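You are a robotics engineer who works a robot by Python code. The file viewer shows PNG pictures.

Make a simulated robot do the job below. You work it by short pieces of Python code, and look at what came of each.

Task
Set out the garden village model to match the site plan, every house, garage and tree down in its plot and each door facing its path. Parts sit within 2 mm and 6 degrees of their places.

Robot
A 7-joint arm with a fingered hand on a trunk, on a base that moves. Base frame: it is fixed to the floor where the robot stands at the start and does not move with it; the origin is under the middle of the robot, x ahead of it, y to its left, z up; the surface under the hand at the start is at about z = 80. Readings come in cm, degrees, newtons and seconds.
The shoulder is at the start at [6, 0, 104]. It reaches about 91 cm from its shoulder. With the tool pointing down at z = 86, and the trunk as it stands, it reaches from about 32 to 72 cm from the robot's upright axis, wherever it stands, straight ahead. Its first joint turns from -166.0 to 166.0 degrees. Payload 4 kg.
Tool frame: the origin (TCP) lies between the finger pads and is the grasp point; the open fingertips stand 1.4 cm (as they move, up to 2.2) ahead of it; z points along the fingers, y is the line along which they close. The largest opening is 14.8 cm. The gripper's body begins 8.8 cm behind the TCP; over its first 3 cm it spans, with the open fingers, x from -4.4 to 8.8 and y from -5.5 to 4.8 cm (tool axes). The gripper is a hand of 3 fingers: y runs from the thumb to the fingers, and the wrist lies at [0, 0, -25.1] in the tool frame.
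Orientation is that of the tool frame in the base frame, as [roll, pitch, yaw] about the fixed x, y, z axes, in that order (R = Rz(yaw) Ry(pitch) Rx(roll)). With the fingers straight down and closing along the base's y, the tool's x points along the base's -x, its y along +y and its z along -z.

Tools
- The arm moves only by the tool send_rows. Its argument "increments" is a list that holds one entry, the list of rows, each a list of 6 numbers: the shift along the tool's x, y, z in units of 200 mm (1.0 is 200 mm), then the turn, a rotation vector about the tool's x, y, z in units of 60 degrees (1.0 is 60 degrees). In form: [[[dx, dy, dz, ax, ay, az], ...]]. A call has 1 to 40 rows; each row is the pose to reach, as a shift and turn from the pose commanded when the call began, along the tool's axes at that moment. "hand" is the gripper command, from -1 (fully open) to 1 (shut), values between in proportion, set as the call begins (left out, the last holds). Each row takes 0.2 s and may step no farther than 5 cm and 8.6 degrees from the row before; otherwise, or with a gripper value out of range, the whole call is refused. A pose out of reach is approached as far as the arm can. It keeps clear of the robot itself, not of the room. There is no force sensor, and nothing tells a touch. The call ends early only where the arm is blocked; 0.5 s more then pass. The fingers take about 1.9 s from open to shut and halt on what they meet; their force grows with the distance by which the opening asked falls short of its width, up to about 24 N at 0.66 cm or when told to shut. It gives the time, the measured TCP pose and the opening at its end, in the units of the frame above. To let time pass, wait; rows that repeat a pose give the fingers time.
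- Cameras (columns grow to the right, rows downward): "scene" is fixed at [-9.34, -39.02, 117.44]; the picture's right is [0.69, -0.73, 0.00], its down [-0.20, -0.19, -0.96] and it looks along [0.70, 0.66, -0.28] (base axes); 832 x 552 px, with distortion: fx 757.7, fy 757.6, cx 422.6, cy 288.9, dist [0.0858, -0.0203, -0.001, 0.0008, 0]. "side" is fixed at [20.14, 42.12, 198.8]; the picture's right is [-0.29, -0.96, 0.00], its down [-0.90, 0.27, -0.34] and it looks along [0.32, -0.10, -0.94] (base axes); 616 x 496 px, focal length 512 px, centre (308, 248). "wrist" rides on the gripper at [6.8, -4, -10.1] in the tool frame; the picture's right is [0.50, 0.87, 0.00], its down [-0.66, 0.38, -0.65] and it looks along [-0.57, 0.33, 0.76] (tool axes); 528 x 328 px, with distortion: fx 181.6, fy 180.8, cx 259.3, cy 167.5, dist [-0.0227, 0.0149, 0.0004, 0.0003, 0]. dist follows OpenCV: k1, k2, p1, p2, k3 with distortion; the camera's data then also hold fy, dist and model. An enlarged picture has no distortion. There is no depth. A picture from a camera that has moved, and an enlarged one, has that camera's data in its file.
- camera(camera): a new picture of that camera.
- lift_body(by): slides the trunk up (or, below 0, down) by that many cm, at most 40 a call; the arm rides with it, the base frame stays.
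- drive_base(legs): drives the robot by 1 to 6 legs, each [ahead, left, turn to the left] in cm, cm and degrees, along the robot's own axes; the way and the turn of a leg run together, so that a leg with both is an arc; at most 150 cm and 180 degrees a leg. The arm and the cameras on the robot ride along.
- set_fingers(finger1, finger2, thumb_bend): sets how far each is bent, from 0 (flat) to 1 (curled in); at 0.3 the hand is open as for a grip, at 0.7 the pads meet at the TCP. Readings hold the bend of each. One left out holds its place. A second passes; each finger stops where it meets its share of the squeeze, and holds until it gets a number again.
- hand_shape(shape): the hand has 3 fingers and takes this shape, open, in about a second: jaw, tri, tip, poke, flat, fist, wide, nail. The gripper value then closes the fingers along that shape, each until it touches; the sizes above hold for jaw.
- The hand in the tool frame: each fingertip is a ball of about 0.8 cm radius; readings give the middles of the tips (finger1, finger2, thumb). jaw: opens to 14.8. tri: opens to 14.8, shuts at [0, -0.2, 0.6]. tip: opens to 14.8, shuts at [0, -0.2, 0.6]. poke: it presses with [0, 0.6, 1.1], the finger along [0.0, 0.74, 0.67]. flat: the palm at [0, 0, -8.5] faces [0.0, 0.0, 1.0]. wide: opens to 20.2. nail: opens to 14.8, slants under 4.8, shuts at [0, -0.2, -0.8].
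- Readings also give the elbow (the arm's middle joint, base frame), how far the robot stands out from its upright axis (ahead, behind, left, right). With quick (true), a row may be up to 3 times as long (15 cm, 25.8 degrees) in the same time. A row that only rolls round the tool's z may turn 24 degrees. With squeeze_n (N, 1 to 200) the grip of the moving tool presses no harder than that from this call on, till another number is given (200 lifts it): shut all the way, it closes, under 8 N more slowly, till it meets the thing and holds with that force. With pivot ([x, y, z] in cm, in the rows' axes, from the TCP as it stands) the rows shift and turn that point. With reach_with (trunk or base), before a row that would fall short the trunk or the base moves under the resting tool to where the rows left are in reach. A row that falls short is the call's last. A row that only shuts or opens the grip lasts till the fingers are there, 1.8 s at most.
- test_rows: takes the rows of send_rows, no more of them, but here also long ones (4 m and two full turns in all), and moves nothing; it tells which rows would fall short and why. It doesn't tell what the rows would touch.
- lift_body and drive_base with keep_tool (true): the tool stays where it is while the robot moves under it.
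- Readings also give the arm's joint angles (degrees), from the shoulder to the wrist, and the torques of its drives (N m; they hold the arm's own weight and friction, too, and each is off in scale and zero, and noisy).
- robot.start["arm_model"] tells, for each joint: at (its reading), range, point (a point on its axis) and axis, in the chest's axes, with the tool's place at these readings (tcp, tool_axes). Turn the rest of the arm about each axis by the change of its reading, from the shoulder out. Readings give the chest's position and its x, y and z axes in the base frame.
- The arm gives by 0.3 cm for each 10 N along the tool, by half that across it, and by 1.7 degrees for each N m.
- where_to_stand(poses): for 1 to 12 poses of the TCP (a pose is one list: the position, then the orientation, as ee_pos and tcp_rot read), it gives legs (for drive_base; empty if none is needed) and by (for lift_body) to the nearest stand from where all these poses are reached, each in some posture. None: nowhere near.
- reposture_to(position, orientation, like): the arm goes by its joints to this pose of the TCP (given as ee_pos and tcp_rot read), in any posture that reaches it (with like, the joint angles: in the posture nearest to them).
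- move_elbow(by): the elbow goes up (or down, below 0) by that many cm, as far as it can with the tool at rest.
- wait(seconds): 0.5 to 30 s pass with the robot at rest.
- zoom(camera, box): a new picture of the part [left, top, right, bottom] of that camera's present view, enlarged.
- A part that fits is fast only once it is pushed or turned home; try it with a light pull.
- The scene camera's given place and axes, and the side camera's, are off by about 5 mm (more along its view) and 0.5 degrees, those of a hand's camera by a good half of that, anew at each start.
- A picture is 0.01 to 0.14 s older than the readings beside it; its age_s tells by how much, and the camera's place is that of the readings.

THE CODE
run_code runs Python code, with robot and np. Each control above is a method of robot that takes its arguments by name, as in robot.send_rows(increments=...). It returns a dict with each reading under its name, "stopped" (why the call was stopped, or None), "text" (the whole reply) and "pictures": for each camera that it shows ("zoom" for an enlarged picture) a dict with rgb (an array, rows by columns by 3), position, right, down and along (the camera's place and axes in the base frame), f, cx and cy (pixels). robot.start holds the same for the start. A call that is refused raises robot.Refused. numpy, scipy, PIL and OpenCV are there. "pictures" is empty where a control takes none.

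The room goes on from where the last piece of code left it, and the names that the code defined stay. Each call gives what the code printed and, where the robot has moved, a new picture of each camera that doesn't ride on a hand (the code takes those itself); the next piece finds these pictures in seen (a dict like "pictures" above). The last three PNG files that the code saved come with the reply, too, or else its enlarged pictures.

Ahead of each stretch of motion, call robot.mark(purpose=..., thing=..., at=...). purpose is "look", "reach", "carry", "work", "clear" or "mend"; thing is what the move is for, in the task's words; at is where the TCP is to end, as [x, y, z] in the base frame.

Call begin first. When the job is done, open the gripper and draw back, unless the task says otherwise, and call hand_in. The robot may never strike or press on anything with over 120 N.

Request:
begin()

```text
The code runs in /workdir/runs/start0.
clock: 0.0
ee_pos: [39.36, 3.94, 108.69]
tcp_rot: [179.9, 0.0, -180.0]
finger_gap: 14.78
shape: jaw
bend: [0.3, 0.3, 0.3]
fingertips: [[7.11, 4.06, 0.54], [-7.13, 4.02, 0.62], [0.01, -8.14, 0.64]]
joint angles: [-3.2, -3.9, 3.3, 107.5, 0.2, 76.4, -83.6]
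joint torques: [0.5, -6.95, -0.06, -6.59, -0.11, 0.08, 0.04]
elbow: [7.24, 0.39, 137.75]
trunk travel left (down, up): [-47.5, 11.5]
robot x, y, heading: [0.36, -0.11, 0.0]
stands out: [47.7, 28.5, 34.0, 26.1]
chest position: [0.08, -0.01, 103.97]
chest axes: [[1.0, 0.0, 0.0], [0.0, 1.0, -0.0001], [0.0, 0.0001, 1.0]]
at 0 s; pictures: scene, side
```

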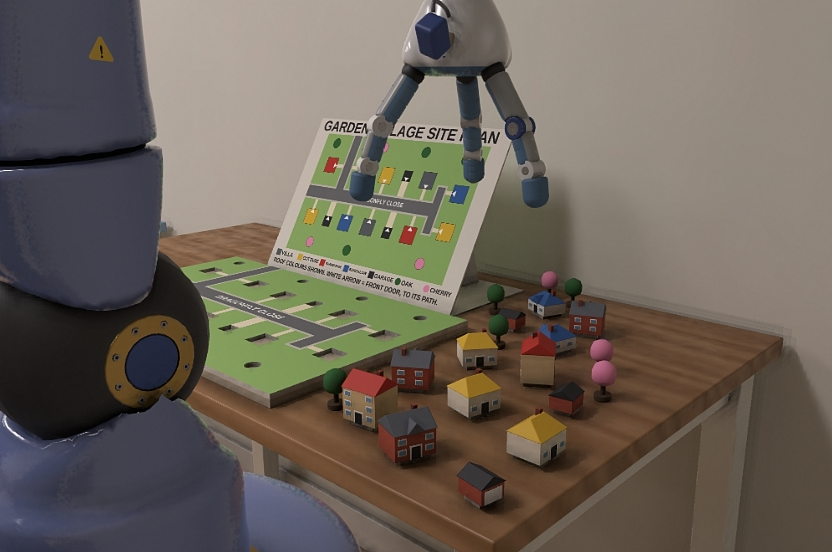

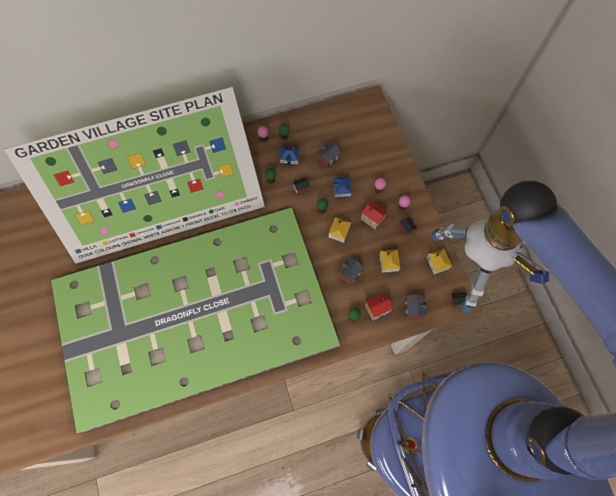

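```python
import numpy as np, cv2
from PIL import Image
print(robot.start.keys())
for k,v in robot.start.items():
    if k!='pictures': print(k, v)
for k,p in robot.start['pictures'].items():
    print(k,{a:b for a,b in p.items() if a!='rgb'})
z1=robot.zoom(camera='side',box=[0,80,280,280])
z2=robot.zoom(camera='side',box=[40,200,350,440])
z3=robot.zoom(camera='side',box=[245,110,485,335])
for z in (z1,z2,z3):
    p=z['pictures']['zoom']; print(p['rgb'].shape,{a:b for a,b in p.items() if a!='rgb'})
print(z1['text'])
```

```text
dict_keys(['stopped', 'text', 'clock', 'ee_pos', 'tcp_rot', 'finger_gap', 'shape', 'bend', 'fingertips', 'joint angles', 'joint torques', 'elbow', 'trunk travel left (down, up)', 'robot x, y, heading', 'stands out', 'chest position', 'chest axes', 'pictures', 'arm_model'])
stopped None
text clock: 0.0
ee_pos: [39.36, 3.94, 108.69]
tcp_rot: [179.9, 0.0, -180.0]
finger_gap: 14.78
shape: jaw
bend: [0.3, 0.3, 0.3]
fingertips: [[7.11, 4.06, 0.54], [-7.13, 4.02, 0.62], [0.01, -8.14, 0.64]]
joint angles: [-3.2, -3.9, 3.3, 107.5, 0.2, 76.4, -83.6]
joint torques: [0.5, -6.95, -0.06, -6.59, -0.11, 0.08, 0.04]
elbow: [7.24, 0.39, 137.75]
trunk travel left (down, up): [-47.5, 11.5]
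robot x, y, heading: [0.36, -0.11, 0.0]
stands out: [47.7, 28.5, 34.0, 26.1]
chest position: [0.08, -0.01, 103.97]
chest axes: [[1.0, 0.0, 0.0], [0.0, 1.0, -0.0001], [0.0, 0.0001, 1.0]]
clock 0.0
ee_pos [39.36, 3.94, 108.69]
tcp_rot [179.9, 0.0, -180.0]
finger_gap 14.78
shape jaw
bend [0.3, 0.3, 0.3]
fingertips [[7.11, 4.06, 0.54], [-7.13, 4.02, 0.62], [0.01, -8.14, 0.64]]
joint angles [-3.2, -3.9, 3.3, 107.5, 0.2, 76.4, -83.6]
joint torques [0.5, -6.95, -0.06, -6.59, -0.11, 0.08, 0.04]
elbow [7.24, 0.39, 137.75]
trunk travel left (down, up) [-47.5, 11.5]
robot x, y, heading [0.36, -0.11, 0.0]
stands out [47.7, 28.5, 34.0, 26.1]
chest position [0.08, -0.01, 103.97]
chest axes [[1.0, 0.0, 0.0], [0.0, 1.0, -0.0001], [0.0, 0.0001, 1.0]]
arm_model {'at': [-3.17, -3.94, 3.32, 107.54, 0.23, 76.4, -83.57], 'range': [[-164.0, 164.0], [-84.0, 118.0], [-147.0, 147.0], [2.0, 147.0], [-164.0, 164.0], [-115.0, 115.0], [-172.0, 172.0]], 'point': [[6.0, -0.01, -16.17], [6.0, -0.01, 0.02], [5.31, -0.05, 10.09], [7.31, 0.27, 33.85], [18.15, 1.51, 34.96], [39.39, 3.9, 29.79], [39.39, 3.9, 22.79]], 'axis': [[0.0, 0.0001, -1.0], [-0.0554, 0.9985, 0.0001], [-0.0686, -0.0039, 0.9976], [-0.1129, 0.9936, -0.0039], [0.9658, 0.1088, -0.2352], [-0.112, 0.9937, -0.0001], [-0.0001, -0.0001, -1.0]], 'slides': [False, False, False, False, False, False, False], 'tcp': [39.39, 3.9, 4.72], 'tool_axes': [[-1.0, 0.0, 0.0001], [0.0, 1.0, -0.0001], [-0.0001, -0.0001, -1.0]]}
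scene {'position': array([ -9.34, -39.02, 117.44]), 'right': array([ 0.6873, -0.7264,  0.    ]), 'down': array([-0.2004, -0.1896, -0.9612]), 'along': array([ 0.6982,  0.6606, -0.2758]), 'f': 757.7, 'cx': 422.6, 'cy': 288.9, 'fy': 757.6, 'dist': array([ 0.0858, -0.0203, -0.001 ,  0.0008,  0.    ]), 'model': 'radial', 'age_s': 0.104}
wrist {'position': array([ 32.4 ,  -0.14, 118.9 ]), 'right': array([-5.004e-01,  8.658e-01, -3.000e-04]), 'down': array([0.6551, 0.3789, 0.6537]), 'along': array([ 0.5661,  0.3269, -0.7568]), 'f': 181.6, 'cx': 259.3, 'cy': 167.5, 'fy': 180.8, 'dist': array([-0.0227,  0.0149,  0.0004,  0.0003,  0.    ]), 'model': 'radial', 'age_s': 0.098}
side {'position': array([ 20.14,  42.12, 198.8 ]), 'right': array([-0.2887, -0.9574,  0.    ]), 'down': array([-0.9014,  0.2718, -0.3371]), 'along': array([ 0.3228, -0.0973, -0.9415]), 'f': 511.6, 'cx': 308.0, 'cy': 248.0, 'age_s': 0.09}
(496, 616, 3) {'position': array([ 20.14,  42.12, 198.8 ]), 'right': array([-0.2887, -0.9574,  0.    ]), 'down': array([-0.9014,  0.2718, -0.3371]), 'along': array([ 0.3228, -0.0973, -0.9415]), 'f': 1125.5, 'cx': 677.6, 'cy': 397.6, 'age_s': 0.09}
(496, 616, 3) {'position': array([ 20.14,  42.12, 198.8 ]), 'right': array([-0.2887, -0.9574,  0.    ]), 'down': array([-0.9014,  0.2718, -0.3371]), 'along': array([ 0.3228, -0.0973, -0.9415]), 'f': 1016.6, 'cx': 532.5, 'cy': 104.9, 'age_s': 0.09}
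(496, 616, 3) {'position': array([ 20.14,  42.12, 198.8 ]), 'right': array([-0.2887, -0.9574,  0.    ]), 'down': array([-0.9014,  0.2718, -0.3371]), 'along': array([ 0.3228, -0.0973, -0.9415]), 'f': 1127.8, 'cx': 182.3, 'cy': 304.2, 'age_s': 0.09}
2.20 times; it has an f, cx and cy of its own
at 0 s; pictures: 002_zoom.png, 003_zoom.png, 004_zoom.png
```

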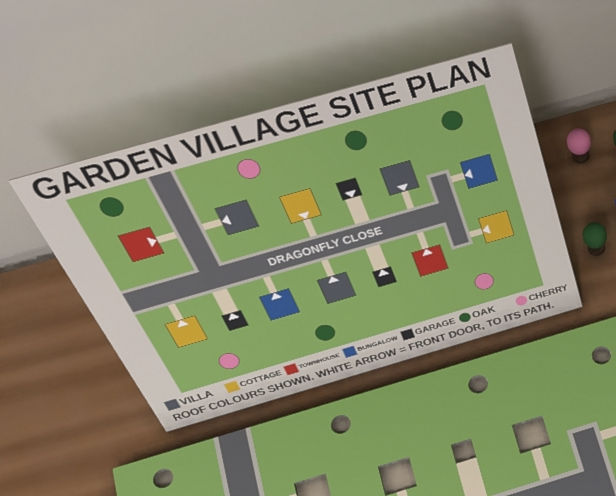

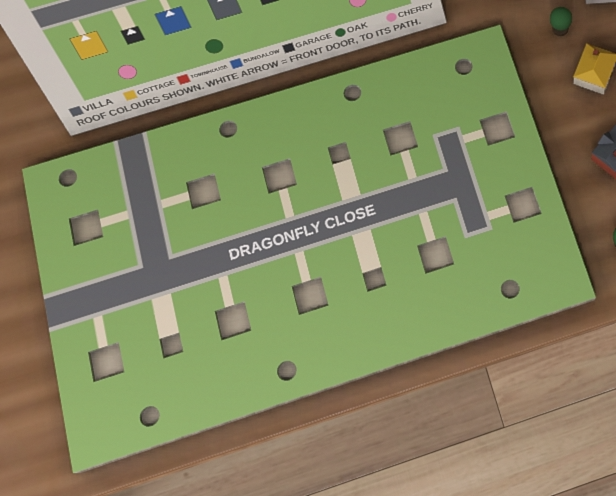

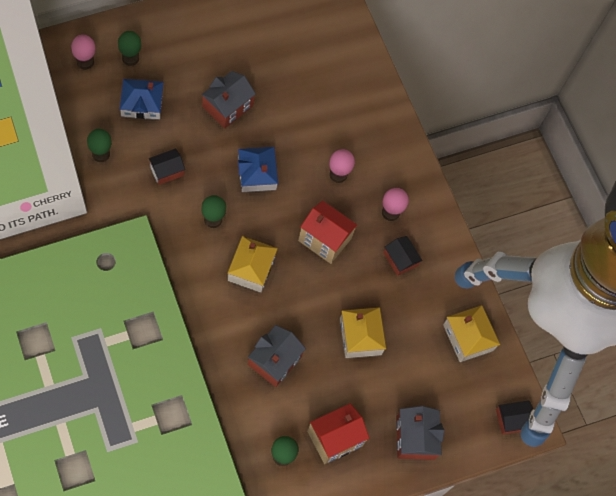

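```python
def zoom(cam,box):
    return robot.zoom(camera=cam,box=box)['pictures']['zoom']
za=zoom('scene',[310,340,480,480])
zb=zoom('scene',[435,360,625,520])
zc=zoom('scene',[450,262,630,382])
print(za['rgb'].shape)
```

```text
(550, 832, 3)
at 0 s; pictures: 005_zoom.png, 006_zoom.png, 007_zoom.png
```

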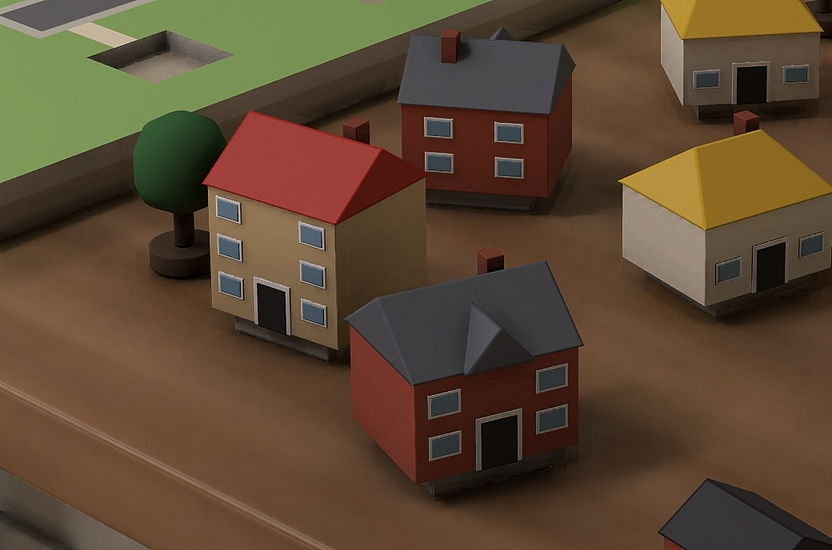

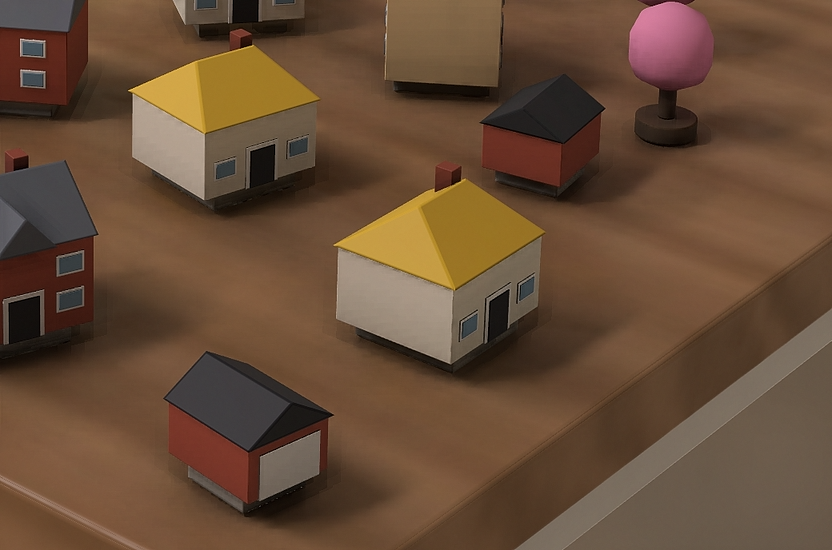

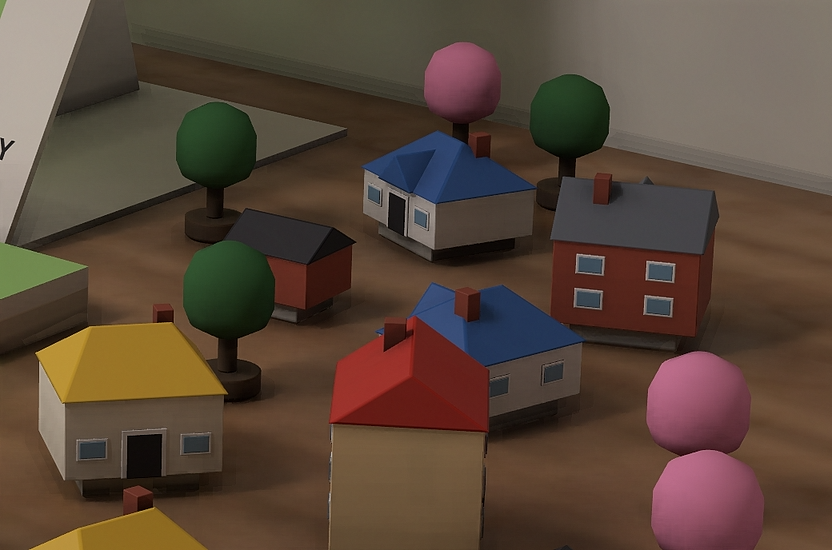

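```python
w=robot.camera(camera='wrist')['pictures']['wrist']
Image.fromarray(cv2.resize(w['rgb'],None,fx=2.5,fy=2.5,interpolation=cv2.INTER_CUBIC)).save('w.png')
zd=zoom('scene',[190,250,470,410]); Image.fromarray(zd['rgb']).save('zd.png')
ze=zoom('scene',[260,110,510,320]); Image.fromarray(ze['rgb']).save('ze.png')
```

```text
at 0 s; pictures: w.png, zd.png, ze.png
```

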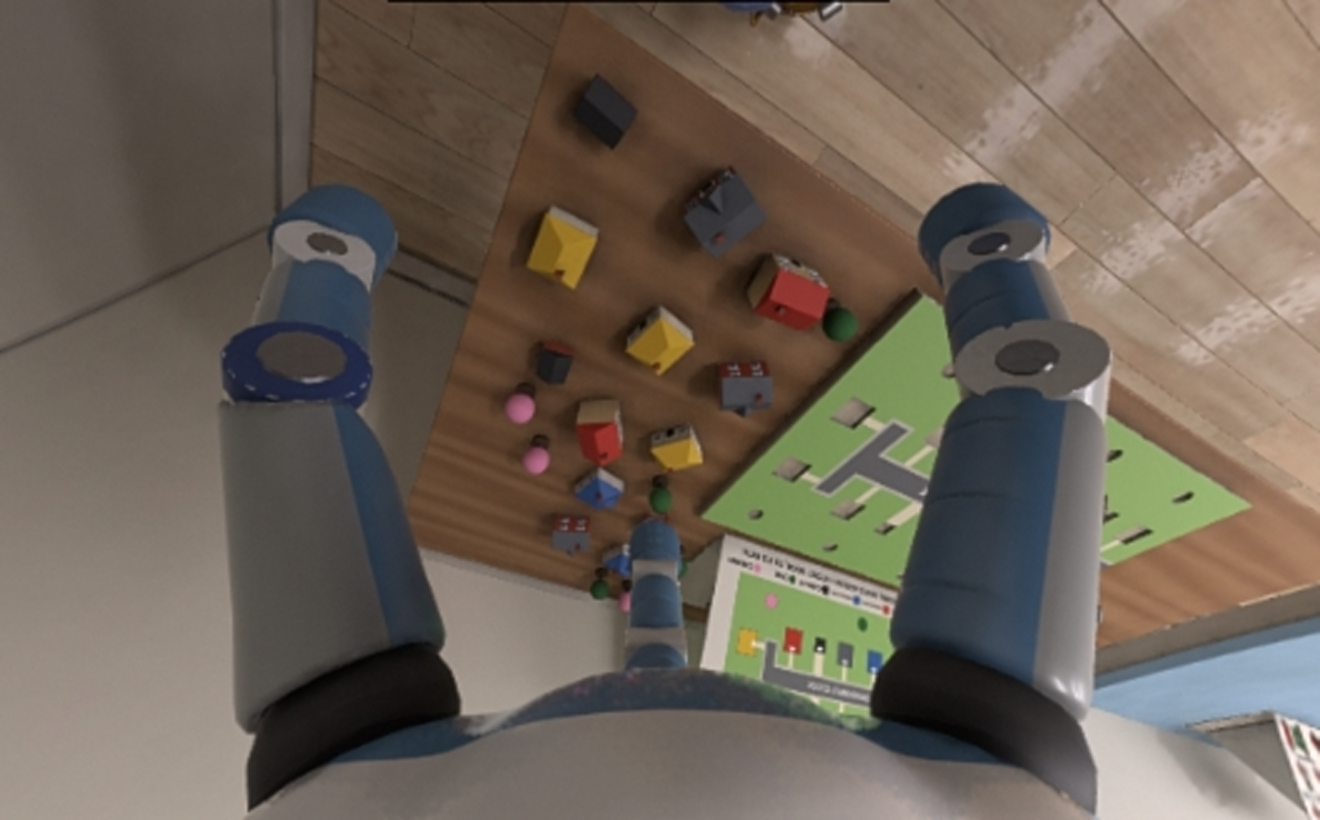

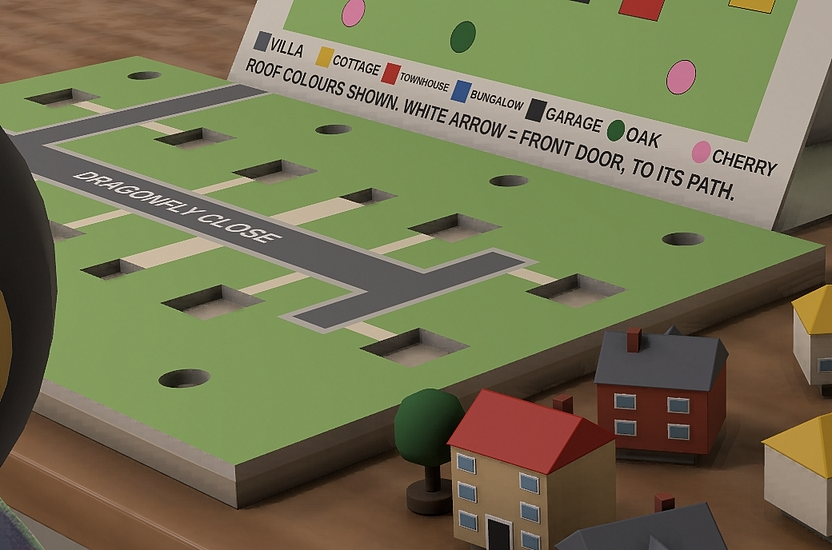

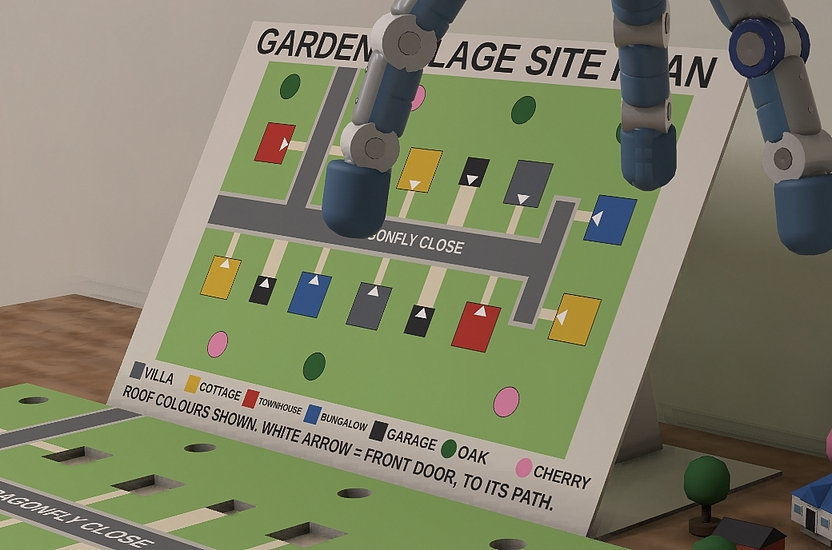

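```python
import time, os, pickle
print(os.getcwd(), os.cpu_count())
t=time.time()
z=zoom('side',[300,200,300+616/6,200+496/6]); print(time.time()-t, z['rgb'].shape, z['f'],z['cx'],z['cy'])
z=zoom('scene',[300,300,300+832/6,300+552/6]); print(time.time()-t, z['rgb'].shape, z['f'],z['cx'],z['cy'],z.keys())
z=zoom('wrist',[200,50,200+528/6,50+328/6]); print(time.time()-t, z['rgb'].shape, z['f'],z['cx'],z['cy'],z.keys())
print(os.listdir('.'))
```

```text
/workdir/runs/start0 2
0.5514442920684814 (496, 616, 3) 3068.3 48.0 287.9
1.2085778713226318 (550, 832, 3) 4539.0 734.3 -66.5 dict_keys(['position', 'right', 'down', 'along', 'f', 'cx', 'cy', 'age_s', 'rgb'])
1.5169181823730469 (328, 528, 3) 1069.8 354.9 701.2 dict_keys(['position', 'right', 'down', 'along', 'f', 'cx', 'cy', 'age_s', 'rgb'])
['now.json', '.link', '.new', '.mark', 'w.png', '.shown', 'ze.png', 'printed.txt', 'zd.png', 'pics']
at 0 s; pictures: 011_zoom.png, 012_zoom.png, 013_zoom.png
```

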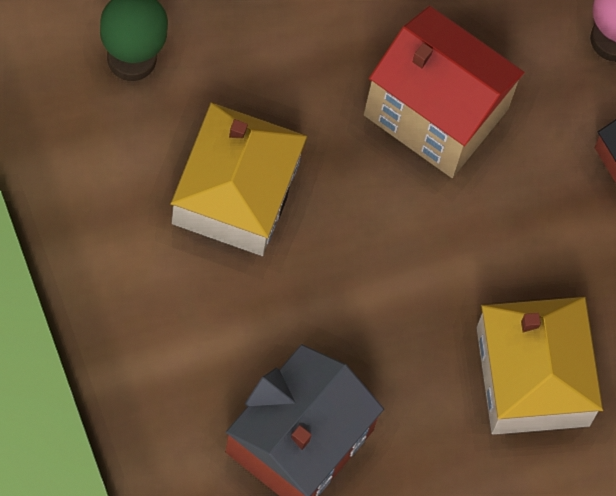

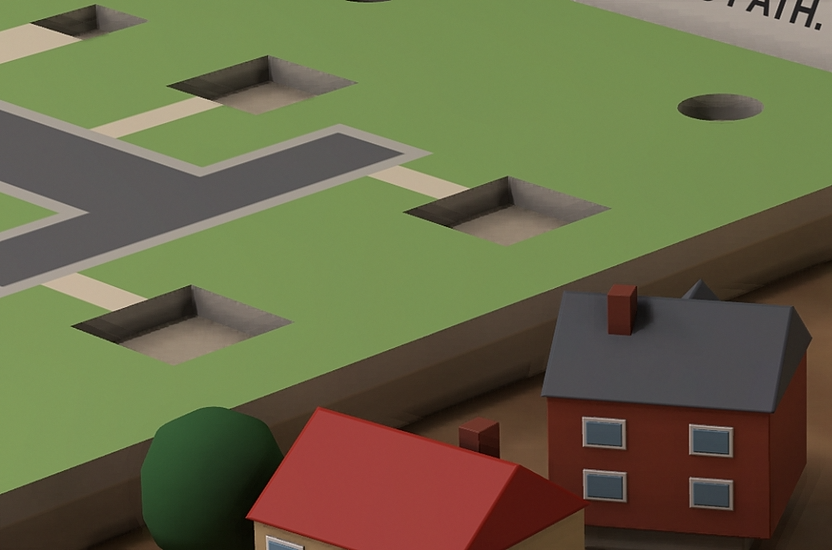

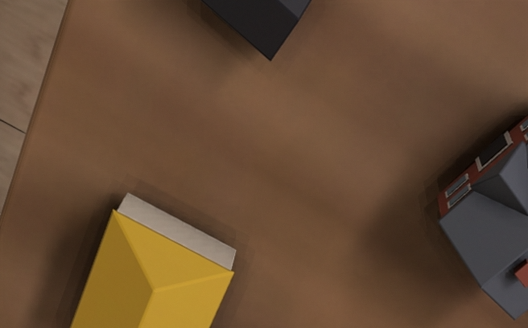

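```python
lib = r'''
import numpy as np, cv2, pickle, time
from PIL import Image
from scipy.spatial.transform import Rotation as Rot
from scipy.optimize import least_squares
SZ={'side':(616,496),'scene':(832,552),'wrist':(528,328)}
class View:
    """pinhole picture; pixel index coordinates (centre of the first pixel is 0,0)"""
    def __init__(s,rgb,f,cx,cy,pos,R,cam):
        s.rgb=rgb; s.f=f; s.cx=cx; s.cy=cy; s.pos0=np.array(pos,float); s.R0=R; s.cam=cam
        s.pos=s.pos0.copy(); s.R=R.copy()
    def proj(s,P):
        q=(np.asarray(P,float)-s.pos)@s.R
        return np.stack([s.f*q[...,0]/q[...,2]+s.cx, s.f*q[...,1]/q[...,2]+s.cy],-1)
    def ray(s,uv):
        uv=np.asarray(uv,float)
        d=np.stack([(uv[...,0]-s.cx)/s.f,(uv[...,1]-s.cy)/s.f,np.ones(uv.shape[:-1])],-1)@s.R.T
        return d/np.linalg.norm(d,axis=-1,keepdims=True)
    def onz(s,uv,z):
        d=s.ray(uv); t=(z-s.pos[2])/d[...,2]
        return s.pos+d*t[...,None]
def orth(p):
    M=np.stack([p['right'],p['down'],p['along']],1).astype(float)
    U,_,Vt=np.linalg.svd(M); return U@Vt
def toview(p,cam):
    return View(p['rgb'],p['f'],p['cx']-.5,p['cy']-.5,p['position'],orth(p),cam)
def mosaic(robot,cam,box,k=6):
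    W,H=SZ[cam]; w,h=W/k,H/k
    l,t,r,b=box
    nx=max(1,int(np.ceil((r-l-w)/(w*0.92)-1e-6))+1); ny=max(1,int(np.ceil((b-t-h)/(h*0.92)-1e-6))+1)
    xs=np.linspace(l,r-w,nx) if nx>1 else [(l+r-w)/2]; ys=np.linspace(t,b-h,ny) if ny>1 else [(t+b-h)/2]
    tiles=[]
    for y in ys:
        for x in xs:
            x=min(max(x,0),W-w); y=min(max(y,0),H-h)
            tiles.append(toview(robot.zoom(camera=cam,box=[float(x),float(y),float(x+w),float(y+h)])['pictures']['zoom'],cam))
    F=float(np.median([v.f for v in tiles]))
    x0=min(-v.cx/v.f for v in tiles); x1=max((v.rgb.shape[1]-1-v.cx)/v.f for v in tiles)
    y0=min(-v.cy/v.f for v in tiles); y1=max((v.rgb.shape[0]-1-v.cy)/v.f for v in tiles)
    Wm,Hm=int((x1-x0)*F)+1,int((y1-y0)*F)+1; cx,cy=-x0*F,-y0*F
    acc=np.zeros((Hm,Wm,3),np.float32); ws=np.zeros((Hm,Wm),np.float32)
    for v in tiles:
        s=F/v.f; M=np.array([[s,0,cx-s*v.cx],[0,s,cy-s*v.cy]])
        hh,ww=v.rgb.shape[:2]
        wt=np.minimum.outer(np.minimum(np.arange(hh),np.arange(hh)[::-1]),np.minimum(np.arange(ww),np.arange(ww)[::-1])).astype(np.float32)
        wt=np.clip(wt-1,0.001,20)
        a=cv2.warpAffine(v.rgb.astype(np.float32),M,(Wm,Hm),flags=cv2.INTER_CUBIC,borderMode=cv2.BORDER_REPLICATE)
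        w_=cv2.warpAffine(wt,M,(Wm,Hm),flags=cv2.INTER_LINEAR)
        acc+=a*w_[...,None]; ws+=w_
    img=np.clip(acc/np.maximum(ws,1e-6)[...,None],0,255).astype(np.uint8)
    return View(img,F,cx,cy,tiles[0].pos0,tiles[0].R0,cam)
def save(a,name):
    Image.fromarray(np.ascontiguousarray(a)).save(name)
def crop(v,c,half,s=2,grid=None,gam=0.75,draw=None):
    """enlarged crop round pixel c with tick labels"""
    hx,hy=(half,half) if np.isscalar(half) else half
    x0,y0=int(c[0]-hx),int(c[1]-hy)
    M=np.array([[s,0,-x0*s+(s-1)/2],[0,s,-y0*s+(s-1)/2]],float)
    im=cv2.warpAffine(v.rgb,M,(int(2*hx*s),int(2*hy*s)),flags=cv2.INTER_CUBIC)
    im=(255*(im/255.)**gam).astype(np.uint8)
    if draw:
        for pts,col in draw:
            pts=np.asarray(pts,float).reshape(-1,2); q=pts*s+M[:,2]
            if len(q)==1: cv2.drawMarker(im,tuple(int(round(a)) for a in q[0]),col,cv2.MARKER_CROSS,9,1)
            else: cv2.polylines(im,[np.round(q*16).astype(np.int32)],False,col,1,cv2.LINE_AA,4)
    if grid:
        for x in range((x0//grid+1)*grid,int(x0+2*hx),grid):
            X=int(x*s+M[0,2]); cv2.line(im,(X,0),(X,8),(255,255,0),1); cv2.putText(im,str(x),(X-14,20),0,0.38,(255,255,0),1,cv2.LINE_AA)
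        for y in range((y0//grid+1)*grid,int(y0+2*hy),grid):
            Y=int(y*s+M[1,2]); cv2.line(im,(0,Y),(8,Y),(255,255,0),1); cv2.putText(im,str(y),(10,Y+4),0,0.38,(255,255,0),1,cv2.LINE_AA)
    return im
def tile(ims,n):
    h=max(i.shape[0] for i in ims); w=max(i.shape[1] for i in ims)
    rows=(len(ims)+n-1)//n; out=np.zeros((rows*h,n*w,3),np.uint8)
    for k,i in enumerate(ims): out[k//n*h:k//n*h+i.shape[0],k%n*w:k%n*w+i.shape[1]]=i
    return out
def ortho(v,z,x0,x1,y0,y1,res=0.05):
    """top view of the plane z: up is +x, left is +y"""
    X,Y=np.meshgrid(np.arange(x1,x0,-res),np.arange(y1,y0,-res),indexing='ij')
    uv=v.proj(np.stack([X,Y,np.full_like(X,z)],-1)).astype(np.float32)
    return cv2.remap(v.rgb,uv[...,0],uv[...,1],cv2.INTER_LINEAR)
def tri(views,uvs):
    A=np.zeros((3,3)); b=np.zeros(3)
    for v,uv in zip(views,uvs):
        d=v.ray(uv); M=np.eye(3)-np.outer(d,d); A+=M; b+=M@v.pos
    P=np.linalg.solve(A,b)
    return P,[float(np.linalg.norm(np.cross(P-v.pos,v.ray(uv)))) for v,uv in zip(views,uvs)]
'''
open('lib.py','w').write(lib); exec(lib)
t=time.time()
S0=mosaic(robot,'side',[40,110,500,440]); print(time.time()-t,S0.rgb.shape)
C0=mosaic(robot,'scene',[180,245,640,520]); print(time.time()-t,C0.rgb.shape)
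W0=mosaic(robot,'wrist',[90,10,510,270]); print(time.time()-t,W0.rgb.shape)
save(S0.rgb,'S0.png'); save(C0.rgb,'C0.png'); save(W0.rgb,'W0.png')
```

```text
25.44161343574524 (1979, 2759, 3)
44.676921367645264 (1640, 2747, 3)
73.05563640594482 (1557, 2494, 3)
at 0 s; pictures: none, as the robot has not moved
```

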